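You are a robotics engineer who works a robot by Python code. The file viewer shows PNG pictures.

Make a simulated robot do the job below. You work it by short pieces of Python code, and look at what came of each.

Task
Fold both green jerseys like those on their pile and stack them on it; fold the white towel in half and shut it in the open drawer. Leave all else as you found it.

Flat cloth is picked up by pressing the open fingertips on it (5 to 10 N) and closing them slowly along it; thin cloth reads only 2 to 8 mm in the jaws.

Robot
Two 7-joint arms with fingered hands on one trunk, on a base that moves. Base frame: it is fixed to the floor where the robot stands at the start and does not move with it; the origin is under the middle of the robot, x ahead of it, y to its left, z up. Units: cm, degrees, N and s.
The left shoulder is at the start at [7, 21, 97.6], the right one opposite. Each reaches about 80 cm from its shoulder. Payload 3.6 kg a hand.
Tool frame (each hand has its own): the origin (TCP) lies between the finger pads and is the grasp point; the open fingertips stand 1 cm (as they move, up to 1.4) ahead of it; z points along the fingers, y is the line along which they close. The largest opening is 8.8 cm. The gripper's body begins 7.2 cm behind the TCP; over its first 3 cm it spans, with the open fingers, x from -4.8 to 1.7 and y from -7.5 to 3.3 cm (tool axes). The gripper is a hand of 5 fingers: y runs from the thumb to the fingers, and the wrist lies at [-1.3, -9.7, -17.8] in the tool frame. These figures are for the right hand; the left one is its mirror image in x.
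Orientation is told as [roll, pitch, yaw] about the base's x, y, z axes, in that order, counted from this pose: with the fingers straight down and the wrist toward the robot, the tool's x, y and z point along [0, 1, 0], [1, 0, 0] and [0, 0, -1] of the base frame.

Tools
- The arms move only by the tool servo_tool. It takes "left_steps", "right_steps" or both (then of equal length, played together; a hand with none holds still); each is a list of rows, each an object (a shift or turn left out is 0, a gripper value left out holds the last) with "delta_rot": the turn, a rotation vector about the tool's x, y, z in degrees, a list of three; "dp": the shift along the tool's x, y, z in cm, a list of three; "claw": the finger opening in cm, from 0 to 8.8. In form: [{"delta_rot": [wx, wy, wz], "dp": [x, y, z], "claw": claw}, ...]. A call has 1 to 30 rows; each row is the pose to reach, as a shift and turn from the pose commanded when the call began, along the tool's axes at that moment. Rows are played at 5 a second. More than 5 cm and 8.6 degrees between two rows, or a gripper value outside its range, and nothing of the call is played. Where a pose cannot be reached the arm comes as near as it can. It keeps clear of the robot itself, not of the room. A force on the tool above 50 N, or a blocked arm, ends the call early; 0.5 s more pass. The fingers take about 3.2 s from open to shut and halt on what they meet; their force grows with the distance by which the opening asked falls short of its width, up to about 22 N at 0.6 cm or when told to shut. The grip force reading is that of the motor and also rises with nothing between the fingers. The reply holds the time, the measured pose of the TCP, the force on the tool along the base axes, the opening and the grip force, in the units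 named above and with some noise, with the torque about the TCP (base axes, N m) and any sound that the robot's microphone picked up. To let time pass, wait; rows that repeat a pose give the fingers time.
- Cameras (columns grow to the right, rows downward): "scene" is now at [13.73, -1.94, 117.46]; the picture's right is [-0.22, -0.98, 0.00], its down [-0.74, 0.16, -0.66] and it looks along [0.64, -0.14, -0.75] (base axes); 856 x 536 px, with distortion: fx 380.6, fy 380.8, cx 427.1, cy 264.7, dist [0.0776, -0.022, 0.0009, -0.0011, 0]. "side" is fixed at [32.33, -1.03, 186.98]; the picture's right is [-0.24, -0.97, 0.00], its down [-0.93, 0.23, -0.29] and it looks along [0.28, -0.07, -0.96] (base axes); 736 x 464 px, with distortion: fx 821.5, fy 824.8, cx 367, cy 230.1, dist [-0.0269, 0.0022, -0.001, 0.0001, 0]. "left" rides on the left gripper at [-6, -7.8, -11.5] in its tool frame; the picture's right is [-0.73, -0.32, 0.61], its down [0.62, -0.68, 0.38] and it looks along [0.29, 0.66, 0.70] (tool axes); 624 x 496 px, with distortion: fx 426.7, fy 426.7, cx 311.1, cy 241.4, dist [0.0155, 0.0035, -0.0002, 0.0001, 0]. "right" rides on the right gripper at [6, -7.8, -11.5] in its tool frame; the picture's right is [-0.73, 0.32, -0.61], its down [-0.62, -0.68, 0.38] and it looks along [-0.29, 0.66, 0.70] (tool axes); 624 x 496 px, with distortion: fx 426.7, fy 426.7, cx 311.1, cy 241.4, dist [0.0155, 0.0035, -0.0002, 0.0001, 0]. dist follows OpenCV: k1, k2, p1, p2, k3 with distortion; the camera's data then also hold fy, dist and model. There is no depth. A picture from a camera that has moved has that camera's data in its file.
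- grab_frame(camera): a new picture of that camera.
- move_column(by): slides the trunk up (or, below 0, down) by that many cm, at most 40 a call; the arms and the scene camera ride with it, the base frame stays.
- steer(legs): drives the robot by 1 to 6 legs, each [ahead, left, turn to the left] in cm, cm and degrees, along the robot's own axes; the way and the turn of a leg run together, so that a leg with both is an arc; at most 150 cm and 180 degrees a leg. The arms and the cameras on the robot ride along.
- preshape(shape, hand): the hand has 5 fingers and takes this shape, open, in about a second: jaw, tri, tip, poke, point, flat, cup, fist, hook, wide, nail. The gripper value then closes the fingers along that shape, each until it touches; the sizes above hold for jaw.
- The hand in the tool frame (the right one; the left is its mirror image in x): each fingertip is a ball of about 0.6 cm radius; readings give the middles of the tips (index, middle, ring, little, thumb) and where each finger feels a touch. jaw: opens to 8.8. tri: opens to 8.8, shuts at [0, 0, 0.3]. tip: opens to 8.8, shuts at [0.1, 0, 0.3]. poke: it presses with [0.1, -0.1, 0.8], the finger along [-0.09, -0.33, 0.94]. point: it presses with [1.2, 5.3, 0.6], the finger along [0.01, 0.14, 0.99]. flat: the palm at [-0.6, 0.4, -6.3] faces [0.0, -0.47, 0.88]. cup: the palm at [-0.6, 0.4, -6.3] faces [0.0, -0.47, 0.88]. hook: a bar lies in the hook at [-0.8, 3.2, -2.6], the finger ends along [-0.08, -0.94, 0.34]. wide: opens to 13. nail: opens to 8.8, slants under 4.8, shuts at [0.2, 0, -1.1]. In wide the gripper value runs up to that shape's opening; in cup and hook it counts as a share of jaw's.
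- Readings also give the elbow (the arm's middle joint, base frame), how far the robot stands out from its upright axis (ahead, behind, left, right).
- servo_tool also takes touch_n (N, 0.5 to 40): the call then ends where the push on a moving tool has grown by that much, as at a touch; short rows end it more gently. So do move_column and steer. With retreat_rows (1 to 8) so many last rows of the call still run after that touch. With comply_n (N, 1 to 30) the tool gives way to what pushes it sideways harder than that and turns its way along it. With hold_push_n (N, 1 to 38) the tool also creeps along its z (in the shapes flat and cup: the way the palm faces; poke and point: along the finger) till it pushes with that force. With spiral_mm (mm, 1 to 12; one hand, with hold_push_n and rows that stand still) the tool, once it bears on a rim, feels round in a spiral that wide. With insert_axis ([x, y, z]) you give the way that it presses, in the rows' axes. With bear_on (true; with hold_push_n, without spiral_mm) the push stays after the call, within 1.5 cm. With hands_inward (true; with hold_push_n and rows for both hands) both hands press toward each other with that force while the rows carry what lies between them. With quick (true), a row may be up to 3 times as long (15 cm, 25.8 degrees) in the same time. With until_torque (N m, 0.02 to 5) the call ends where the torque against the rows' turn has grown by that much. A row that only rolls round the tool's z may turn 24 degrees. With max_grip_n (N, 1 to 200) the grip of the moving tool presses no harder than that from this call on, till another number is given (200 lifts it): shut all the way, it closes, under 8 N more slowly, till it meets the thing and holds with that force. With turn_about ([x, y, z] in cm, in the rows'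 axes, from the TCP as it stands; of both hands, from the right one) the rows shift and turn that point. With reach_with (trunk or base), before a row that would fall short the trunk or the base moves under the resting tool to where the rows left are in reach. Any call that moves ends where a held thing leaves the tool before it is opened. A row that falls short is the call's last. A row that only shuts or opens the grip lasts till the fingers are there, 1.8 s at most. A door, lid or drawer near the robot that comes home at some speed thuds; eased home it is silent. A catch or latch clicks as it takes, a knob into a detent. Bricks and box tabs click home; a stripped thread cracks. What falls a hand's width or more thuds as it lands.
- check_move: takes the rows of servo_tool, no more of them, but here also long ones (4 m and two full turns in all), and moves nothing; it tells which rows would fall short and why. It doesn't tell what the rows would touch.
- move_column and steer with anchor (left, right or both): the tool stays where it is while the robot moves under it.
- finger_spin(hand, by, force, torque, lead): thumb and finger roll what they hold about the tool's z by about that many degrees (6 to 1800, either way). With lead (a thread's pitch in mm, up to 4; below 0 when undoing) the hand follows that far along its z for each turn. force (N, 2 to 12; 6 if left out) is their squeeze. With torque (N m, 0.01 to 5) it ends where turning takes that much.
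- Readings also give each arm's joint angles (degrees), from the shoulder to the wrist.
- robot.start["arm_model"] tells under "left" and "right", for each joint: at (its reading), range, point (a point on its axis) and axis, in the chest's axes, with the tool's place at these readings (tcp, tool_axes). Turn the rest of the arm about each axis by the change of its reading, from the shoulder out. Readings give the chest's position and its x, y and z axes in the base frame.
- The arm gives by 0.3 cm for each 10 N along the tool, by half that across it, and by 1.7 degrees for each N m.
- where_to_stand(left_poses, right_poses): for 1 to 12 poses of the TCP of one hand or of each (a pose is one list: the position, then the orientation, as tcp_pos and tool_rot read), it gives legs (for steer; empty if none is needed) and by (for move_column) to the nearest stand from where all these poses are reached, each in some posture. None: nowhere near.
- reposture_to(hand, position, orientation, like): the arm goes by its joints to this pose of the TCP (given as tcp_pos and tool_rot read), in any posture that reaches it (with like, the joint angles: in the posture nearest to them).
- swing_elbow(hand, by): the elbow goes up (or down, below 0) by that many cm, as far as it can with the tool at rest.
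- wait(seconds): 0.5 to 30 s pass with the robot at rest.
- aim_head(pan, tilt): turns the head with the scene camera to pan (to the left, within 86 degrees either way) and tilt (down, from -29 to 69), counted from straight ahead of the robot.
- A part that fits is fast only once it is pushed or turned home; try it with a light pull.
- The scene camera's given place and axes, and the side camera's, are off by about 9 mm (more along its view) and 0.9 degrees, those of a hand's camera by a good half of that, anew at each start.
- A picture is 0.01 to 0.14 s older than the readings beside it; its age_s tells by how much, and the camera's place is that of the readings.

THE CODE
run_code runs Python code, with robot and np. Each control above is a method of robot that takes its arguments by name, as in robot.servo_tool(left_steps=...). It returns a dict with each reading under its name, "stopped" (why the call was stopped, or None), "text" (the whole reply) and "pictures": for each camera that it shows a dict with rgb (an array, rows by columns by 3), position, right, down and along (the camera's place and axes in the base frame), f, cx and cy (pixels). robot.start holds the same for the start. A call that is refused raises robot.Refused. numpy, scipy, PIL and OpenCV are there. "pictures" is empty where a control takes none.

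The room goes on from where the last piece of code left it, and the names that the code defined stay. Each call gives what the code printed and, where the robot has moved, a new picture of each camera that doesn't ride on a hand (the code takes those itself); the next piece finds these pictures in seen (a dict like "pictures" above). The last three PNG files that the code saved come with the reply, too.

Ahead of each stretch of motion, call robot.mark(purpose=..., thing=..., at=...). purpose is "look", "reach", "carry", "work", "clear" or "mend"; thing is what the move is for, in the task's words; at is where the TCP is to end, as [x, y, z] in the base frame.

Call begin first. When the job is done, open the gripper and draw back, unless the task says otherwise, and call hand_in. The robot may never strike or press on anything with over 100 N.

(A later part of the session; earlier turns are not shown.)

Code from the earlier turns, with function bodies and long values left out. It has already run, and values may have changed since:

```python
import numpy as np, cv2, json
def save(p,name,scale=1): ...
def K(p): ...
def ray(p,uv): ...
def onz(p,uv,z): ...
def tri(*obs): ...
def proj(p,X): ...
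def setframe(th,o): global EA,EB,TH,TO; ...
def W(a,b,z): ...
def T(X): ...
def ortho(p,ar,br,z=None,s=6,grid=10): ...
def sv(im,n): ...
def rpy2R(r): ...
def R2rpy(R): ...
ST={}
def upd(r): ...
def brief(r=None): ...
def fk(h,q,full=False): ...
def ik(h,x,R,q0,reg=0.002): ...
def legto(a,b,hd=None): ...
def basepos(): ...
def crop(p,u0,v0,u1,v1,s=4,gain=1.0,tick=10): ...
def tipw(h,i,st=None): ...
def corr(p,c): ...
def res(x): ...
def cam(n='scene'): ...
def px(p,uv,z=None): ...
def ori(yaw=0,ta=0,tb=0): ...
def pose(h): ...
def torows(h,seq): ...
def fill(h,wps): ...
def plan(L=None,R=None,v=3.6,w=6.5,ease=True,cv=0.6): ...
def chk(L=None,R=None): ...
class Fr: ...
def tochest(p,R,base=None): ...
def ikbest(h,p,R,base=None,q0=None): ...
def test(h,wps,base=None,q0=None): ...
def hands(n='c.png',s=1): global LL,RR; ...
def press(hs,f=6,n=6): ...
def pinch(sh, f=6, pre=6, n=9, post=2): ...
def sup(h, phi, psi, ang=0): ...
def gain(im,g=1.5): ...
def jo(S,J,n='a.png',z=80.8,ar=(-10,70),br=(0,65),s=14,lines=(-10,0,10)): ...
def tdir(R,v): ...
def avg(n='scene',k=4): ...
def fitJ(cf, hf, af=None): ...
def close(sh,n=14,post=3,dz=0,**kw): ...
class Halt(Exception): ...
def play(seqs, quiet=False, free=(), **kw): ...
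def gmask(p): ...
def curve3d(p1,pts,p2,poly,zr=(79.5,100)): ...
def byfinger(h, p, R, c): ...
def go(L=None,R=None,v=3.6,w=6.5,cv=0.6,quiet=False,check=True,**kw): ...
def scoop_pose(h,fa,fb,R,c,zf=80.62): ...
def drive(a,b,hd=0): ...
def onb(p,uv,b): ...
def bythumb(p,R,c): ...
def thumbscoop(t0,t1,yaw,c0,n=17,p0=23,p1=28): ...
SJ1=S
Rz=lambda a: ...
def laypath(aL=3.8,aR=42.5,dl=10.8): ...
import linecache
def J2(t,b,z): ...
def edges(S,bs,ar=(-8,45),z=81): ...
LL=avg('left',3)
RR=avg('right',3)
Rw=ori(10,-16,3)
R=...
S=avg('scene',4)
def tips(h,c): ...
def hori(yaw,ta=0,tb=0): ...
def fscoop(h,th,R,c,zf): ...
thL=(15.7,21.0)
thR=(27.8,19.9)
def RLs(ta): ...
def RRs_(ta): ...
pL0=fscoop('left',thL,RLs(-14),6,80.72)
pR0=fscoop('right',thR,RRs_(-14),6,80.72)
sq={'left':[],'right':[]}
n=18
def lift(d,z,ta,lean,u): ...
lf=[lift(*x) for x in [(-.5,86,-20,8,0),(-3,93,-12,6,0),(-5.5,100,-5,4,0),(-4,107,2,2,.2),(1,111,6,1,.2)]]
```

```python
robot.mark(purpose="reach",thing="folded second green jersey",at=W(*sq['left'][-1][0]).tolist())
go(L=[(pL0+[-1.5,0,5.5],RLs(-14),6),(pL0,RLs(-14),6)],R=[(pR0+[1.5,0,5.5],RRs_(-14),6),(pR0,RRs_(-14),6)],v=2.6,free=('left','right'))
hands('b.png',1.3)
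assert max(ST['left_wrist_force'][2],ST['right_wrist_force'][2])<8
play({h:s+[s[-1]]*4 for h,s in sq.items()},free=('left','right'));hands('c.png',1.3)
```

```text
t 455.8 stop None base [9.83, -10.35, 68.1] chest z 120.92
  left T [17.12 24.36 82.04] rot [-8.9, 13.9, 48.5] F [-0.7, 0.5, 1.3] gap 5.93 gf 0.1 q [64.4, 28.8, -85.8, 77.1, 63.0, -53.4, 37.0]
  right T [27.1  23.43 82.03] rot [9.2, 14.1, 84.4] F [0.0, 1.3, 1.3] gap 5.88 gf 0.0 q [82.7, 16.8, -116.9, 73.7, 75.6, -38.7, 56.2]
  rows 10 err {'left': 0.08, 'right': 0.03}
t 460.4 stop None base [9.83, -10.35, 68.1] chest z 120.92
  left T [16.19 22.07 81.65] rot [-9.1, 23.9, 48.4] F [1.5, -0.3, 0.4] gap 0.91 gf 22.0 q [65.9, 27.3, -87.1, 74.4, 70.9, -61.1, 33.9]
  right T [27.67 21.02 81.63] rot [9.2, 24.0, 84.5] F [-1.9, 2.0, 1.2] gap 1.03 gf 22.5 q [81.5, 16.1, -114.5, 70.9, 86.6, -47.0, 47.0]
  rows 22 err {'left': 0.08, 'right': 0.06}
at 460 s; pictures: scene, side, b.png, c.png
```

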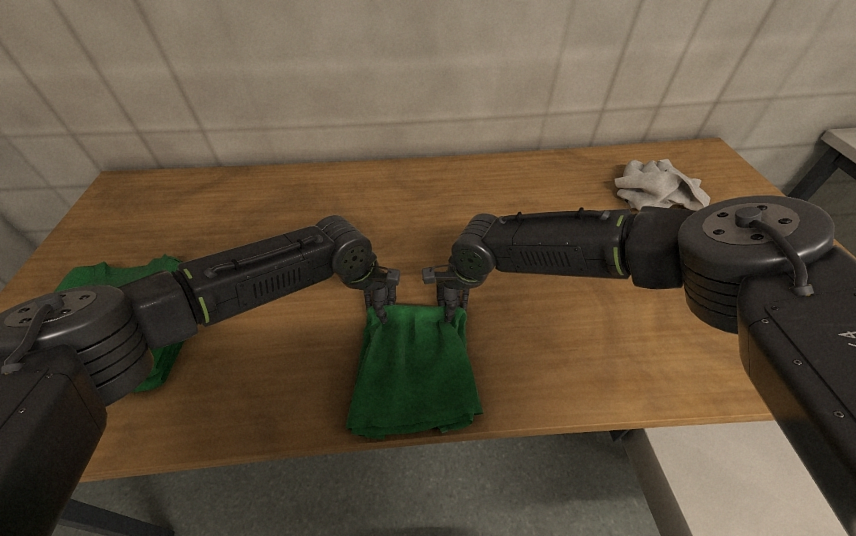

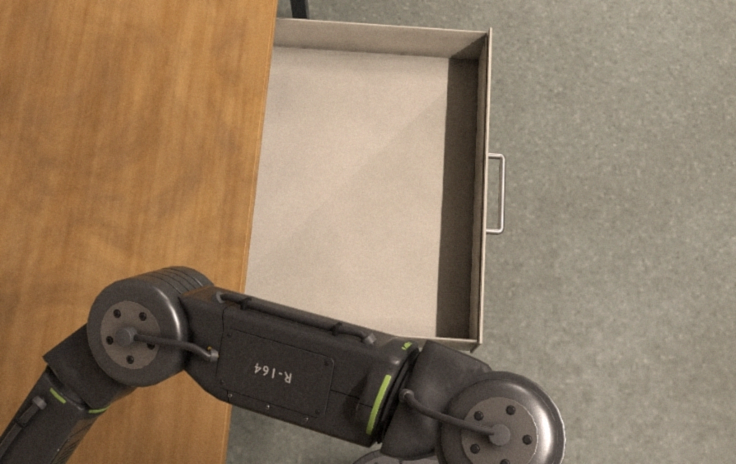

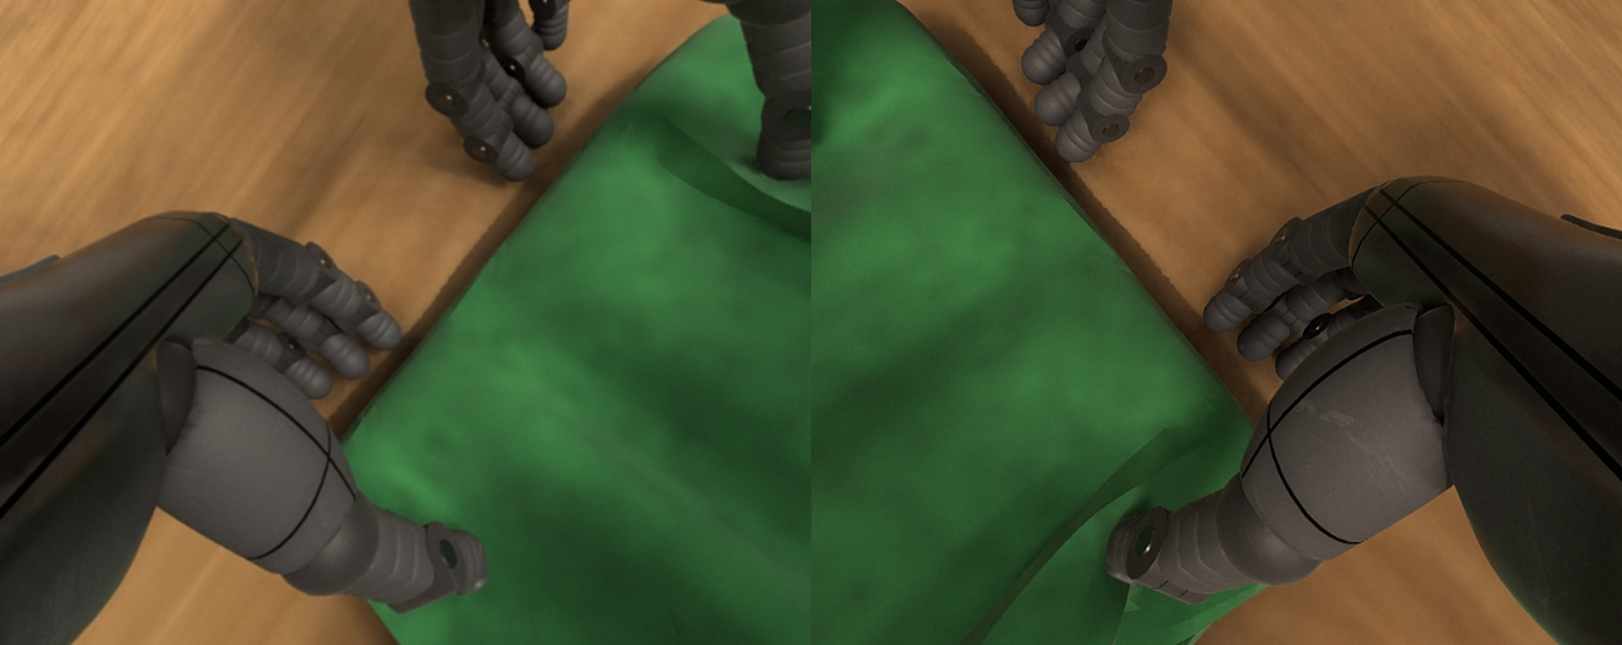

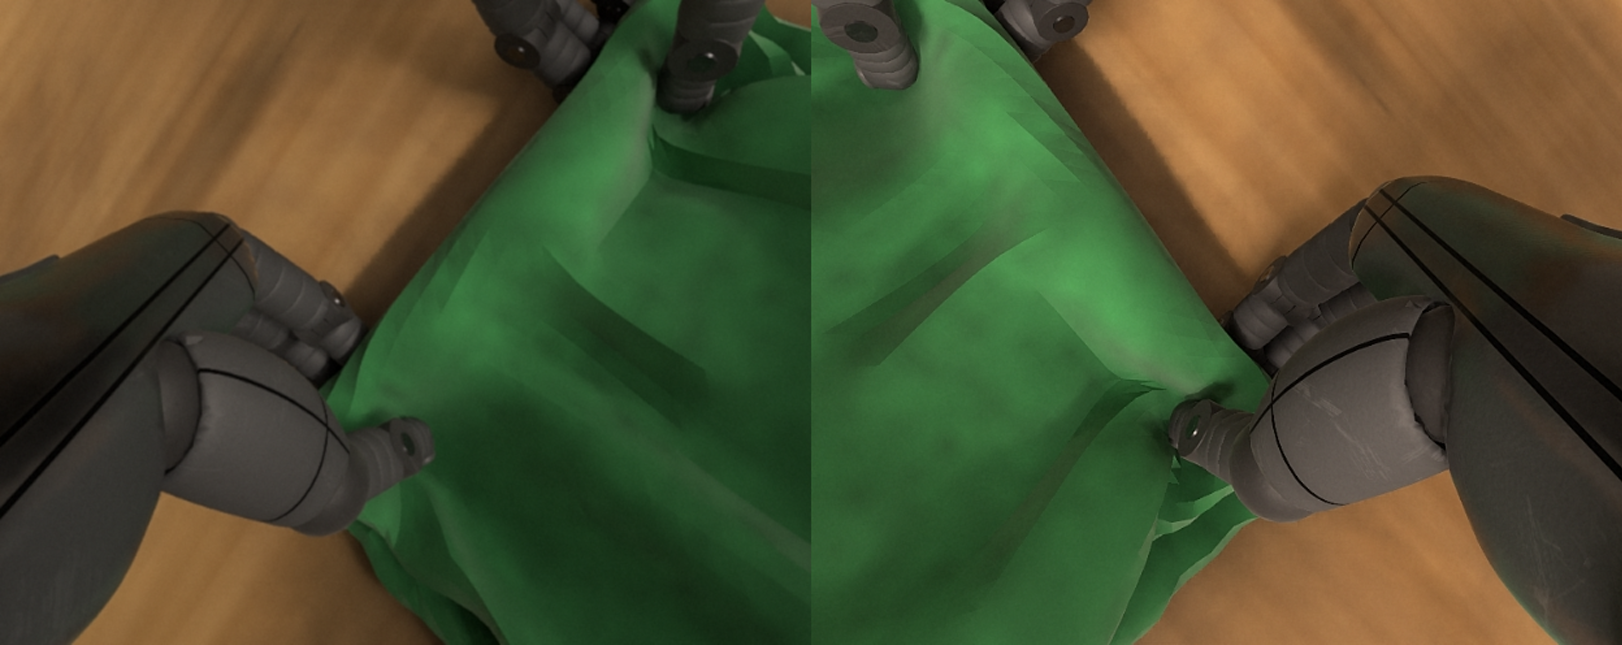

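```python
def lift(d,z,ta,lean,u):
    c=np.array([21.9,21.3])+np.array([.1,1])*d;an=np.radians(-5.2*(1-u));e=np.array([np.cos(an),np.sin(an)])*6.0
    return (np.r_[c-e,z],hori(-18+np.degrees(an),ta,-lean),0),(np.r_[c+e,z],hori(18+np.degrees(an),ta,lean),0)
lf=[lift(*x) for x in [(-.3,86,-20,8,0),(-2.5,93,-12,6,0),(-5,100,-5,4,0),(-3.5,106,2,2,.1),(2,109,6,1,.15)]]
robot.mark(purpose="carry",thing="folded second green jersey",at=W(-30.3,16.3,89.7).tolist())
go([x[0] for x in lf],[x[1] for x in lf],v=1.8,w=4)
S=avg('scene',3);sv(crop(S,290,130,560,430,4,2.0),'a.png');hands('c.png',1.3)
```

```text
t 465.0 stop None base [9.83, -10.35, 68.1] chest z 121.03
  left T [ 16.1   23.76 108.99] rot [-1.1, -6.1, 50.1] F [0.1, -0.3, -0.8] gap 0.65 gf 22.2 q [93.0, 42.6, -85.0, 109.7, 60.9, -67.8, 54.9]
  right T [ 27.97  22.75 109.04] rot [0.9, -6.1, 86.0] F [-1.0, 0.3, -0.6] gap 1.03 gf 21.4 q [113.5, 30.0, -110.0, 106.1, 66.7, -55.0, 70.2]
  rows 20 err {'left': 0.02, 'right': 0.14}
at 466 s; pictures: scene, side, a.png, c.png
```

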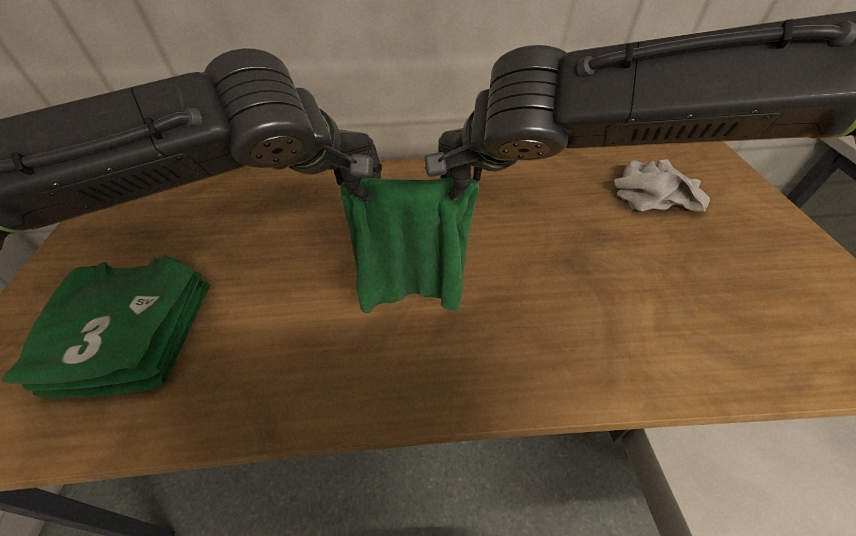

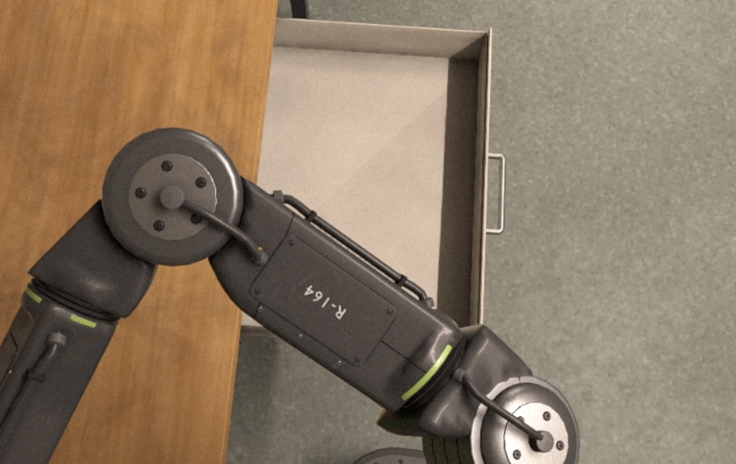

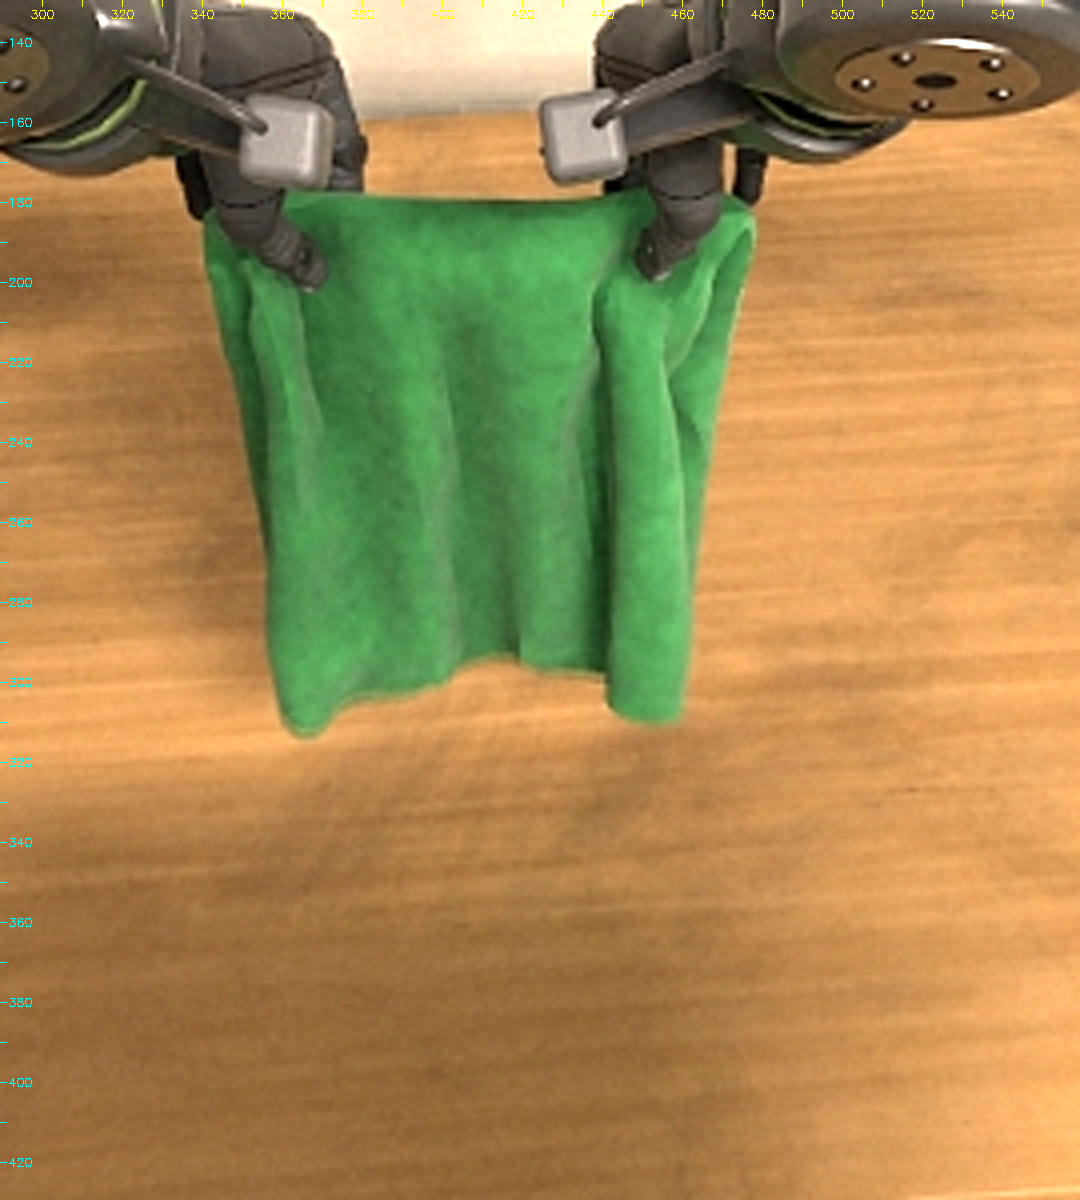

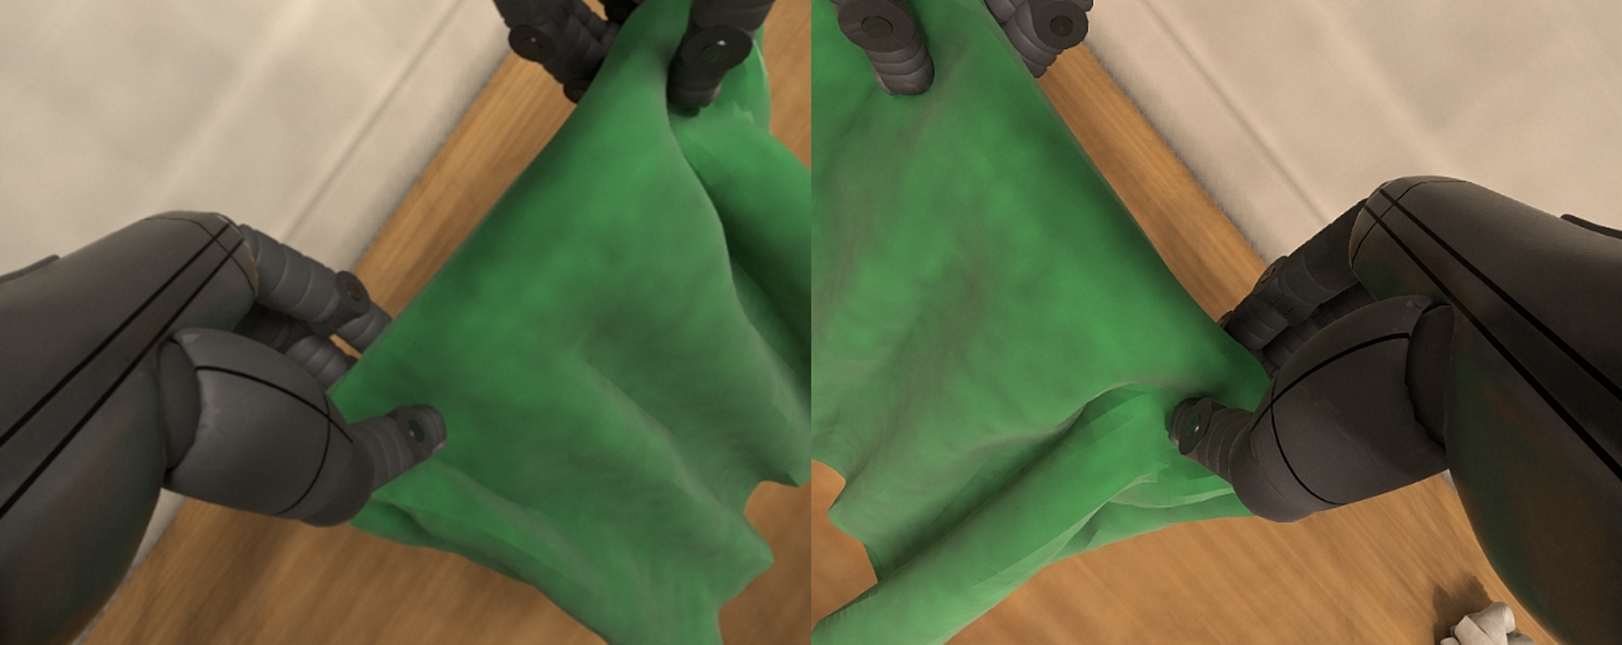

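```python
upd(robot.move_column(by=9));brief();print(ST['stands out'] if 'stands out' in ST else '')
assert min(ST['left_gripper_force'],ST['right_gripper_force'])>10
drive(-28,-28.5,0)
upd(robot.aim_head(pan=2,tilt=55));brief()
S=avg('scene',4);sv(crop(S,290,80,560,420,4,2.0),'a.png');sv(gain(ortho(S,(-50,-10),(5,45),z=86,s=20,grid=5),1.9),'b.png')
```

```text
t 468.0 stop None base [9.83, -10.35, 68.1] chest z 129.9
  left T [ 16.15  23.79 117.87] rot [-1.1, -6.0, 50.1] F [-0.1, -0.1, -0.3] gap 0.62 gf 22.2 q [93.5, 42.5, -85.5, 109.8, 61.0, -67.6, 55.2]
  right T [ 28.    22.82 117.93] rot [0.8, -6.1, 86.0] F [-0.7, 0.6, -0.9] gap 1.03 gf 21.6 q [114.3, 29.9, -110.8, 106.1, 67.1, -54.4, 70.5]
[61.0, 27.0, 46.0, 41.0]
base (array([-26.96, -29.13]), np.float64(1.2999999999999972)) None
t 472.5 stop None base [-34.47, 7.31, 73.8] chest z 129.9
  left T [-37.21  26.73 117.98] rot [-1.0, -5.9, 55.8] F [0.0, 0.2, 0.0] gap 0.62 gf 22.0 q [93.6, 42.5, -85.4, 109.6, 61.2, -67.8, 55.0]
  right T [-25.31  26.9  118.  ] rot [0.8, -6.1, 91.7] F [-0.8, 0.7, 0.1] gap 1.03 gf 22.0 q [114.3, 29.8, -110.8, 106.1, 67.1, -54.5, 70.5]
at 472 s; pictures: scene, side, a.png, b.png
```

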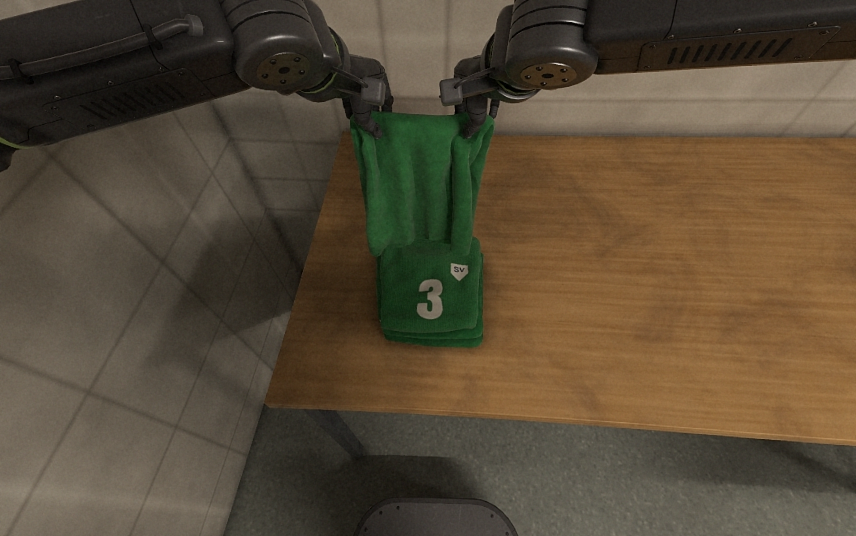

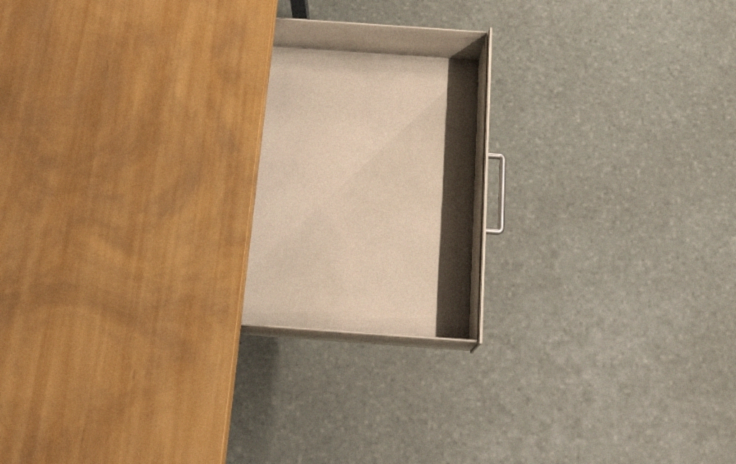

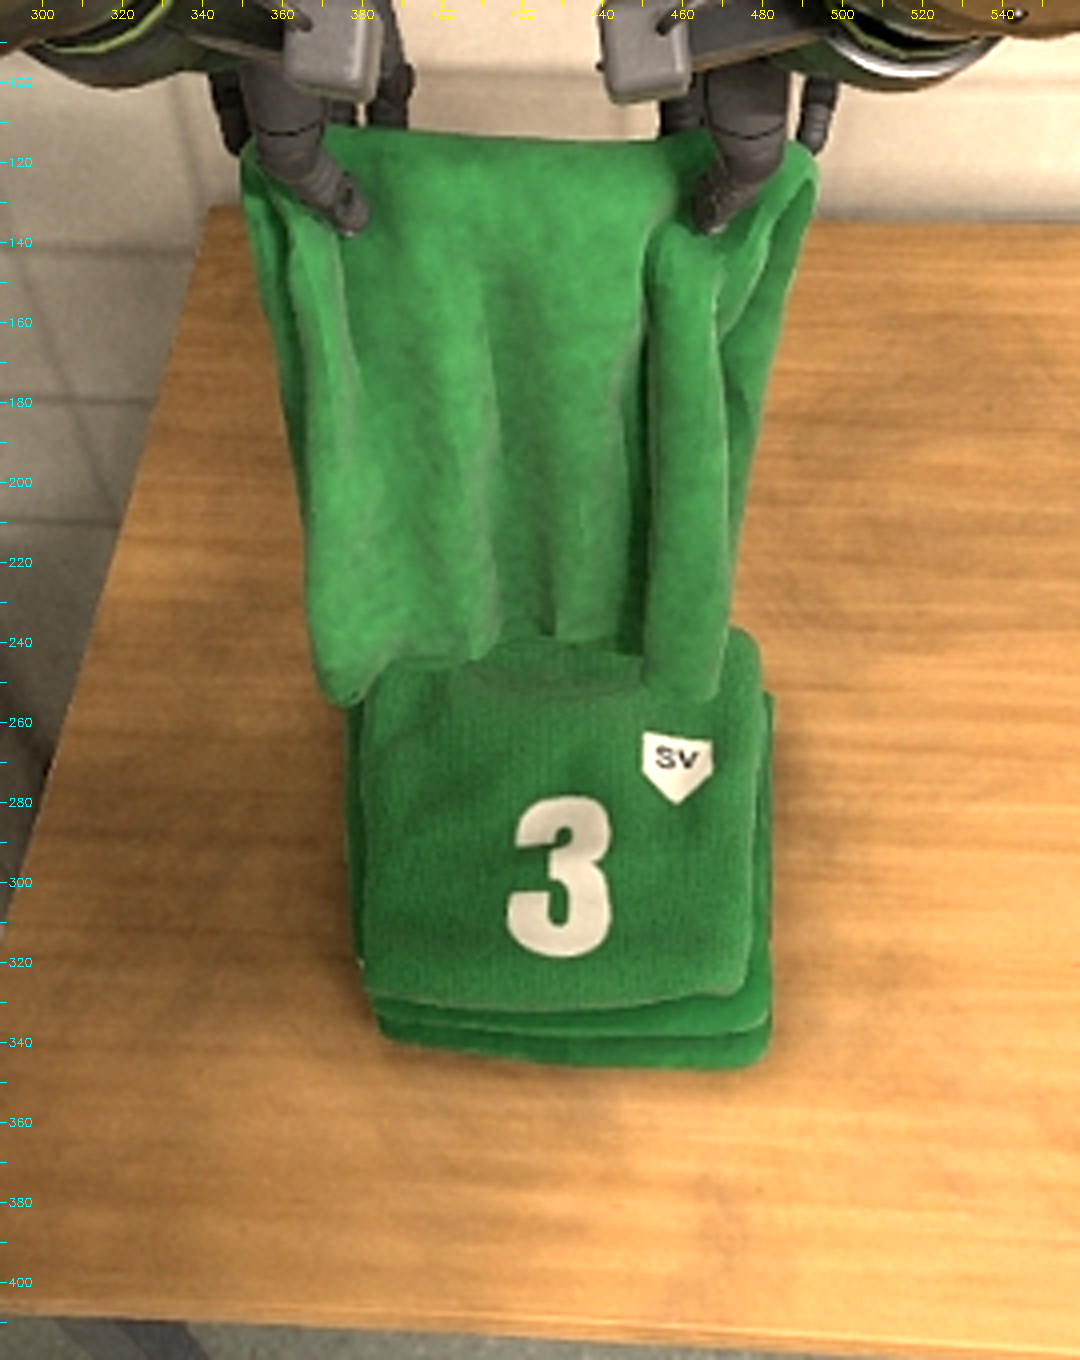

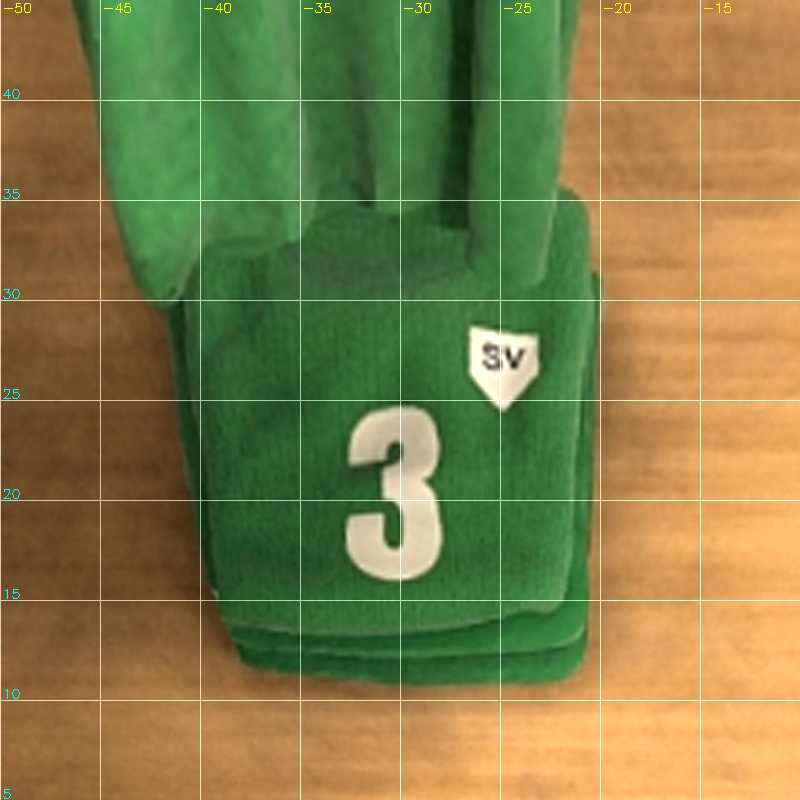

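```python
for b in (24,27,29): print(b,[np.round(onb(S,uv,b),1).tolist() for uv in [(375,255),(430,239),(460,255),(420,113)]])
LL=cam('left');RR=cam('right');hands('c.png',1.3)
x,e=tri((S,(459,280)),(SJ1,(451,275.5)));print('badge tip',T(x),e)
al,ar=-36.5,-24.5
lay=[(36,116,6),(42,112.5,6),(39.8,108.3,7),(35,105,10),(29.3,101.7,15),(23,97,21),(18.7,92.5,25),(16.5,89.7,27)]
chk([((al,b,z),ori(-18,t),0) for b,z,t in lay],[((ar,b,z),ori(18,t),0) for b,z,t in lay])
test('left',[((al,b,z),ori(-18,t)) for b,z,t in lay[-3:]],q0=ST['left_joint angles']);test('right',[((ar,b,z),ori(18,t)) for b,z,t in lay[-3:]],q0=ST['right_joint angles'])
```

```text
24 [[-40.2, 24.0, 94.3], [-30.3, 24.0, 99.3], [-25.1, 24.0, 95.1], [-31.3, 24.0, 122.5]]
27 [[-41.1, 27.0, 90.1], [-30.5, 27.0, 95.5], [-24.9, 27.0, 91.0], [-31.5, 27.0, 120.5]]
29 [[-41.7, 29.0, 87.4], [-30.6, 29.0, 93.0], [-24.7, 29.0, 88.2], [-31.7, 29.0, 119.1]]
badge tip [-24.19  31.49  75.09] [0.03, 0.03]
every row is in reach
left fingertips at the last pose, as now bent (base frame): [[-28.2, 54.3, 89.7], [-29.9, 55.1, 90.0], [-31.4, 55.5, 90.2], [-32.4, 55.7, 91.4], [-29.6, 53.2, 89.5]]
right fingertips at the last pose, as now bent (base frame): [[-18.8, 51.4, 90.0], [-17.6, 51.3, 90.1], [-16.1, 50.8, 90.3], [-15.1, 50.3, 91.4], [-18.5, 49.8, 89.6]]
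left [-36.5  23.   97. ] [ 55.  42. -86. 114.   1. -60.  72.] err 0.0 0.0 margin 21
left [-36.5  18.7  92.5] [ 30.  41. -72. 116. -17. -58.  67.] err 0.0 0.0 margin 23
left [-36.5  16.5  89.7] [ 14.  37. -60. 114. -27. -52.  61.] err 0.0 0.0 margin 29
right [-24.5  23.   97. ] [ 65.  33. -99. 112.   2. -68.  83.] err 0.0 0.0 margin 13
right [-24.5  18.7  92.5] [ 27.  31. -69. 113. -20. -65.  63.] err 0.0 0.0 margin 16
right [-24.5  16.5  89.7] [ 12.  27. -59. 111. -31. -58.  57.] err 0.0 0.0 margin 23
at 472 s; pictures: scene, side, c.png
```

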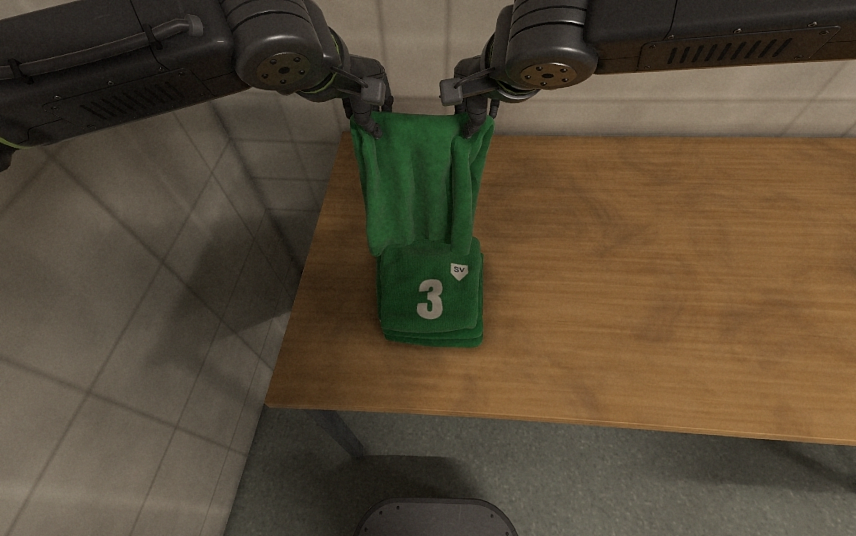

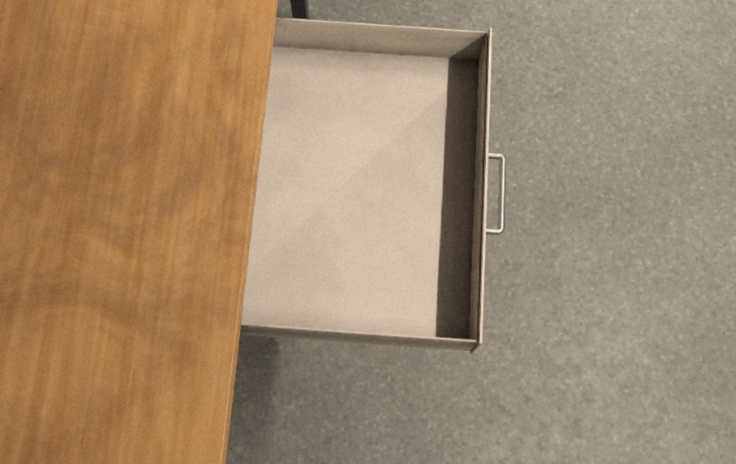

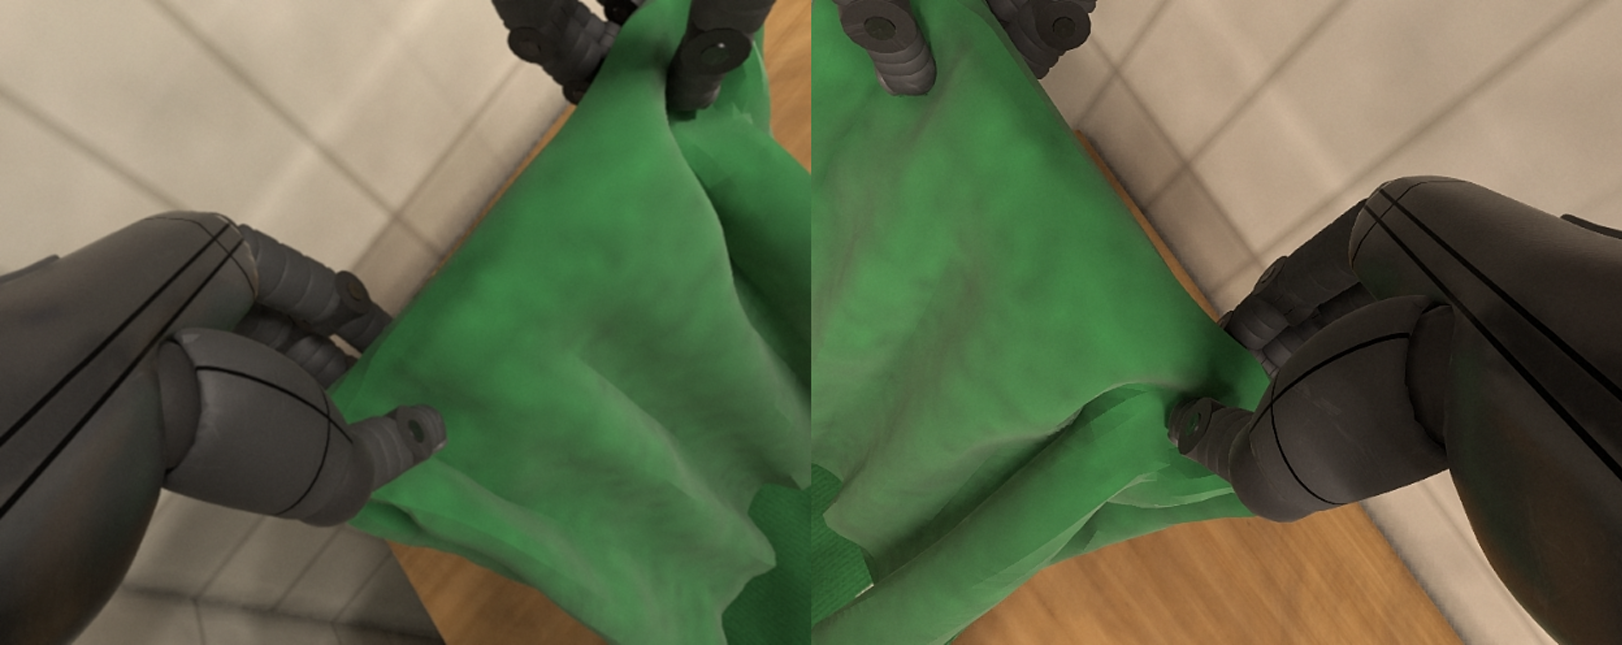

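```python
robot.mark(purpose="carry",thing="folded second green jersey",at=W(-30.5,16.5,89.7).tolist())
lay=[(36,116,6),(43,112.5,6),(41,108.2,7),(35.5,105.2,10),(29.3,101.9,15),(23,97.2,21),(18.7,92.7,25),(16.5,90.0,27)]
go([((al,b,z),ori(-18,t),0) for b,z,t in lay],[((ar,b,z),ori(18,t),0) for b,z,t in lay],v=1.8,w=4)
S=avg('scene',4);sv(crop(S,330,190,530,390,5,2.0),'a.png');hands('c.png',1.3)
```

```text
t 480.1 stop None base [-34.47, 7.32, 73.8] chest z 129.97
  left T [-36.44  16.42  90.04] rot [8.8, -25.7, 52.6] F [0.9, 0.0, 0.8] gap 0.6 gf 21.7 q [47.1, 42.4, -99.5, 115.2, -25.5, -64.8, 89.2]
  right T [-24.35  16.48  89.99] rot [-9.2, -25.5, 92.5] F [-1.3, 0.5, 0.0] gap 1.03 gf 21.4 q [61.5, 28.6, -116.7, 111.8, -17.8, -78.0, 101.3]
  rows 32 err {'left': 0.1, 'right': 0.15}
at 480 s; pictures: scene, side, a.png, c.png
```

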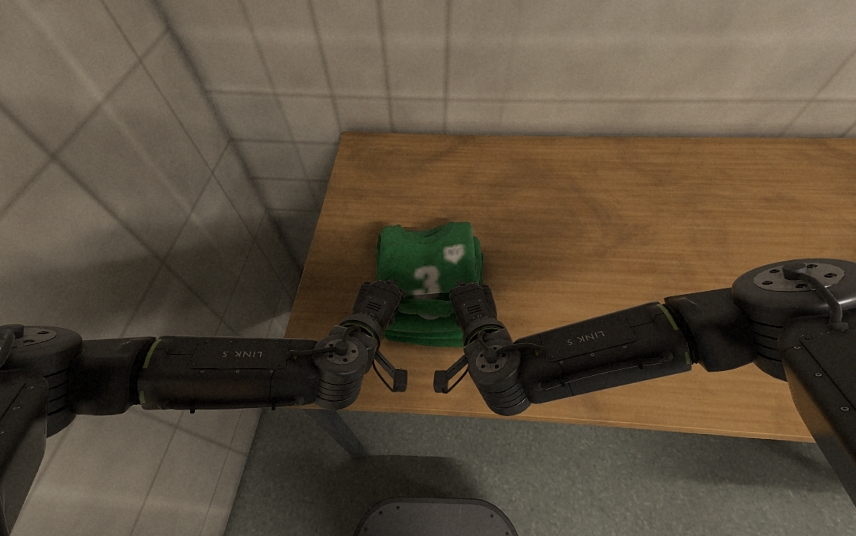

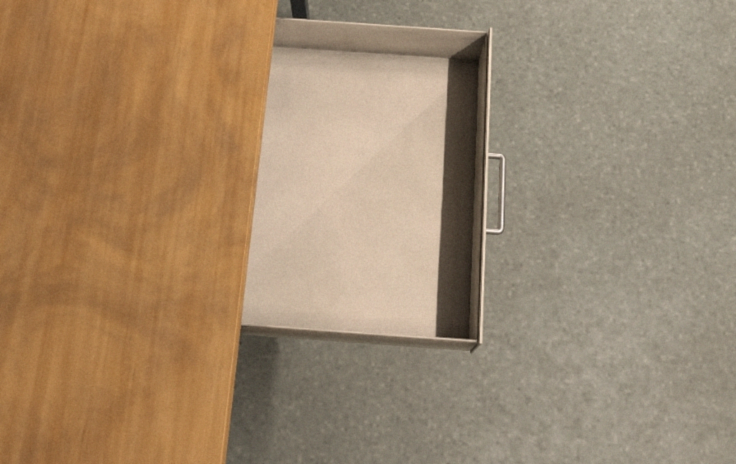

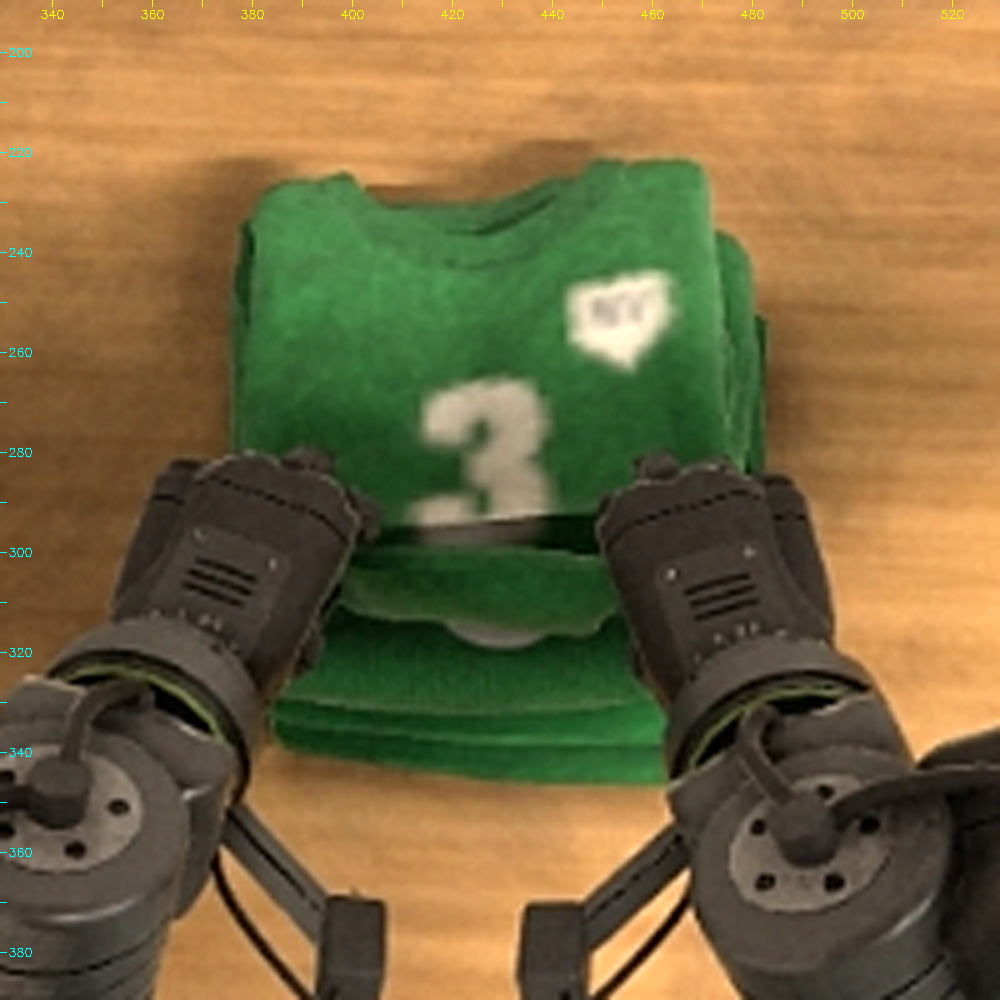

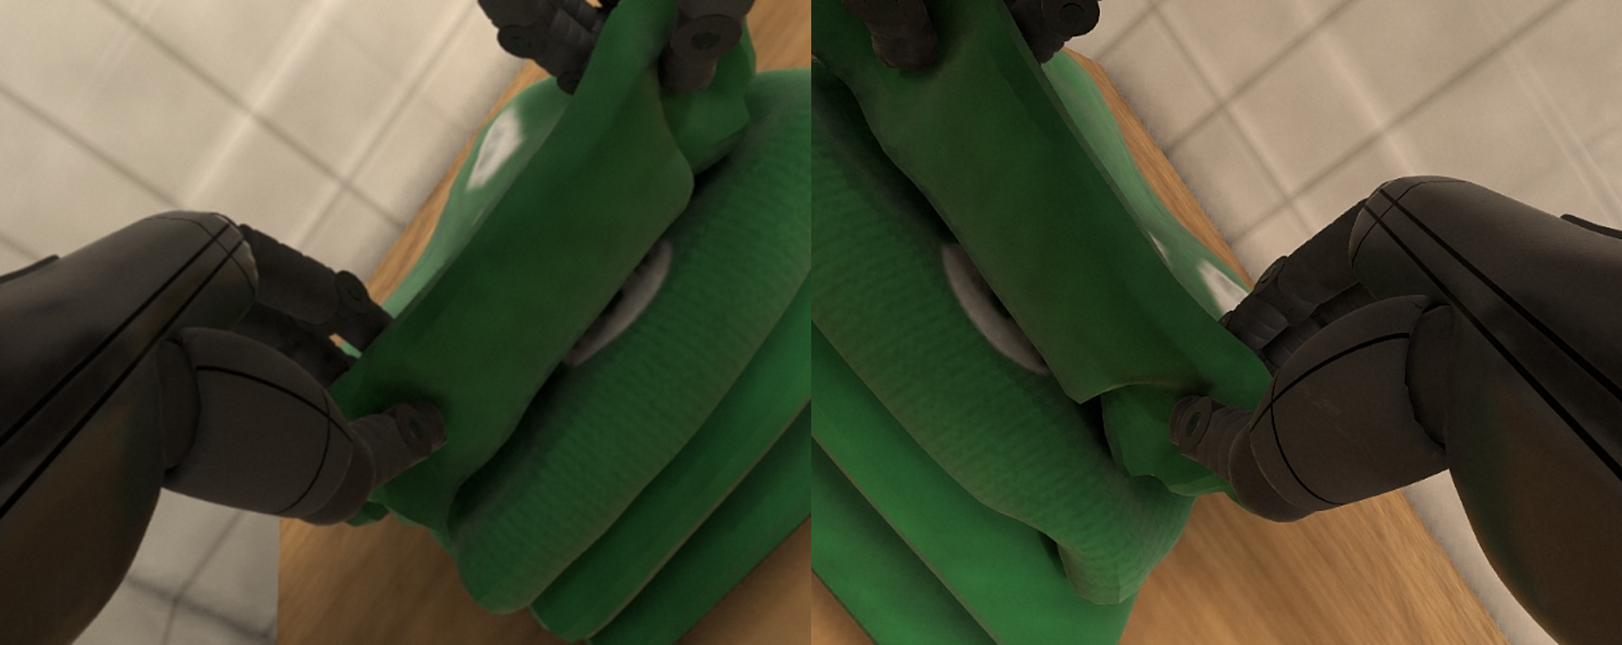

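```python
print(px(S,(398,224),89),px(S,(449,221),89))
robot.mark(purpose="clear",thing="folded second green jersey",at=W(-48,20,104).tolist())
Rl=ori(-18,26);Rr=ori(18,26)
pl=np.array((al+.3,16.1,89.6))+tdir(Rl,[0,.5,0]);pr=np.array((ar,16.1,89.6))+tdir(Rr,[0,.5,0])
L=[(pl,Rl,3.2),(pl+[-.7,-4,.6],ori(-19,21)),(pl+[-7,-2,9],ori(-24,8),4.5),((-48,20,104),ori(-25,0),5)]
R=[(pr,Rr,3.2),(pr+[.7,-4,.6],ori(19,21)),(pr+[7,-2,9],ori(24,8),4.5),((-8,20,104),ori(25,0),5)]
go(L,R,v=2,free=('left','right'))
S=avg('scene',5);SJ2=S;sv(crop(S,340,190,530,380,5,2.0),'a.png');hands('c.png',1.3)
```

```text
[-37.58  35.9   89.  ] [-27.04  37.1   89.  ]
t 485.2 stop None base [-34.47, 7.32, 73.8] chest z 129.96
  left T [-47.96  20.05 104.04] rot [-0.2, 0.0, 47.4] F [-0.1, -0.1, -0.6] gap 4.97 gf 0.1 q [82.9, 64.0, -97.2, 118.7, 57.5, -48.7, 40.1]
  right T [ -7.96  20.03 104.03] rot [-0.2, -0.1, 97.7] F [-0.6, 0.2, 0.0] gap 4.92 gf 0.0 q [82.3, 65.2, -97.0, 121.4, 54.1, -50.5, 44.6]
  rows 21 err {'left': 0.07, 'right': 0.06}
at 485 s; pictures: scene, side, a.png, c.png
```

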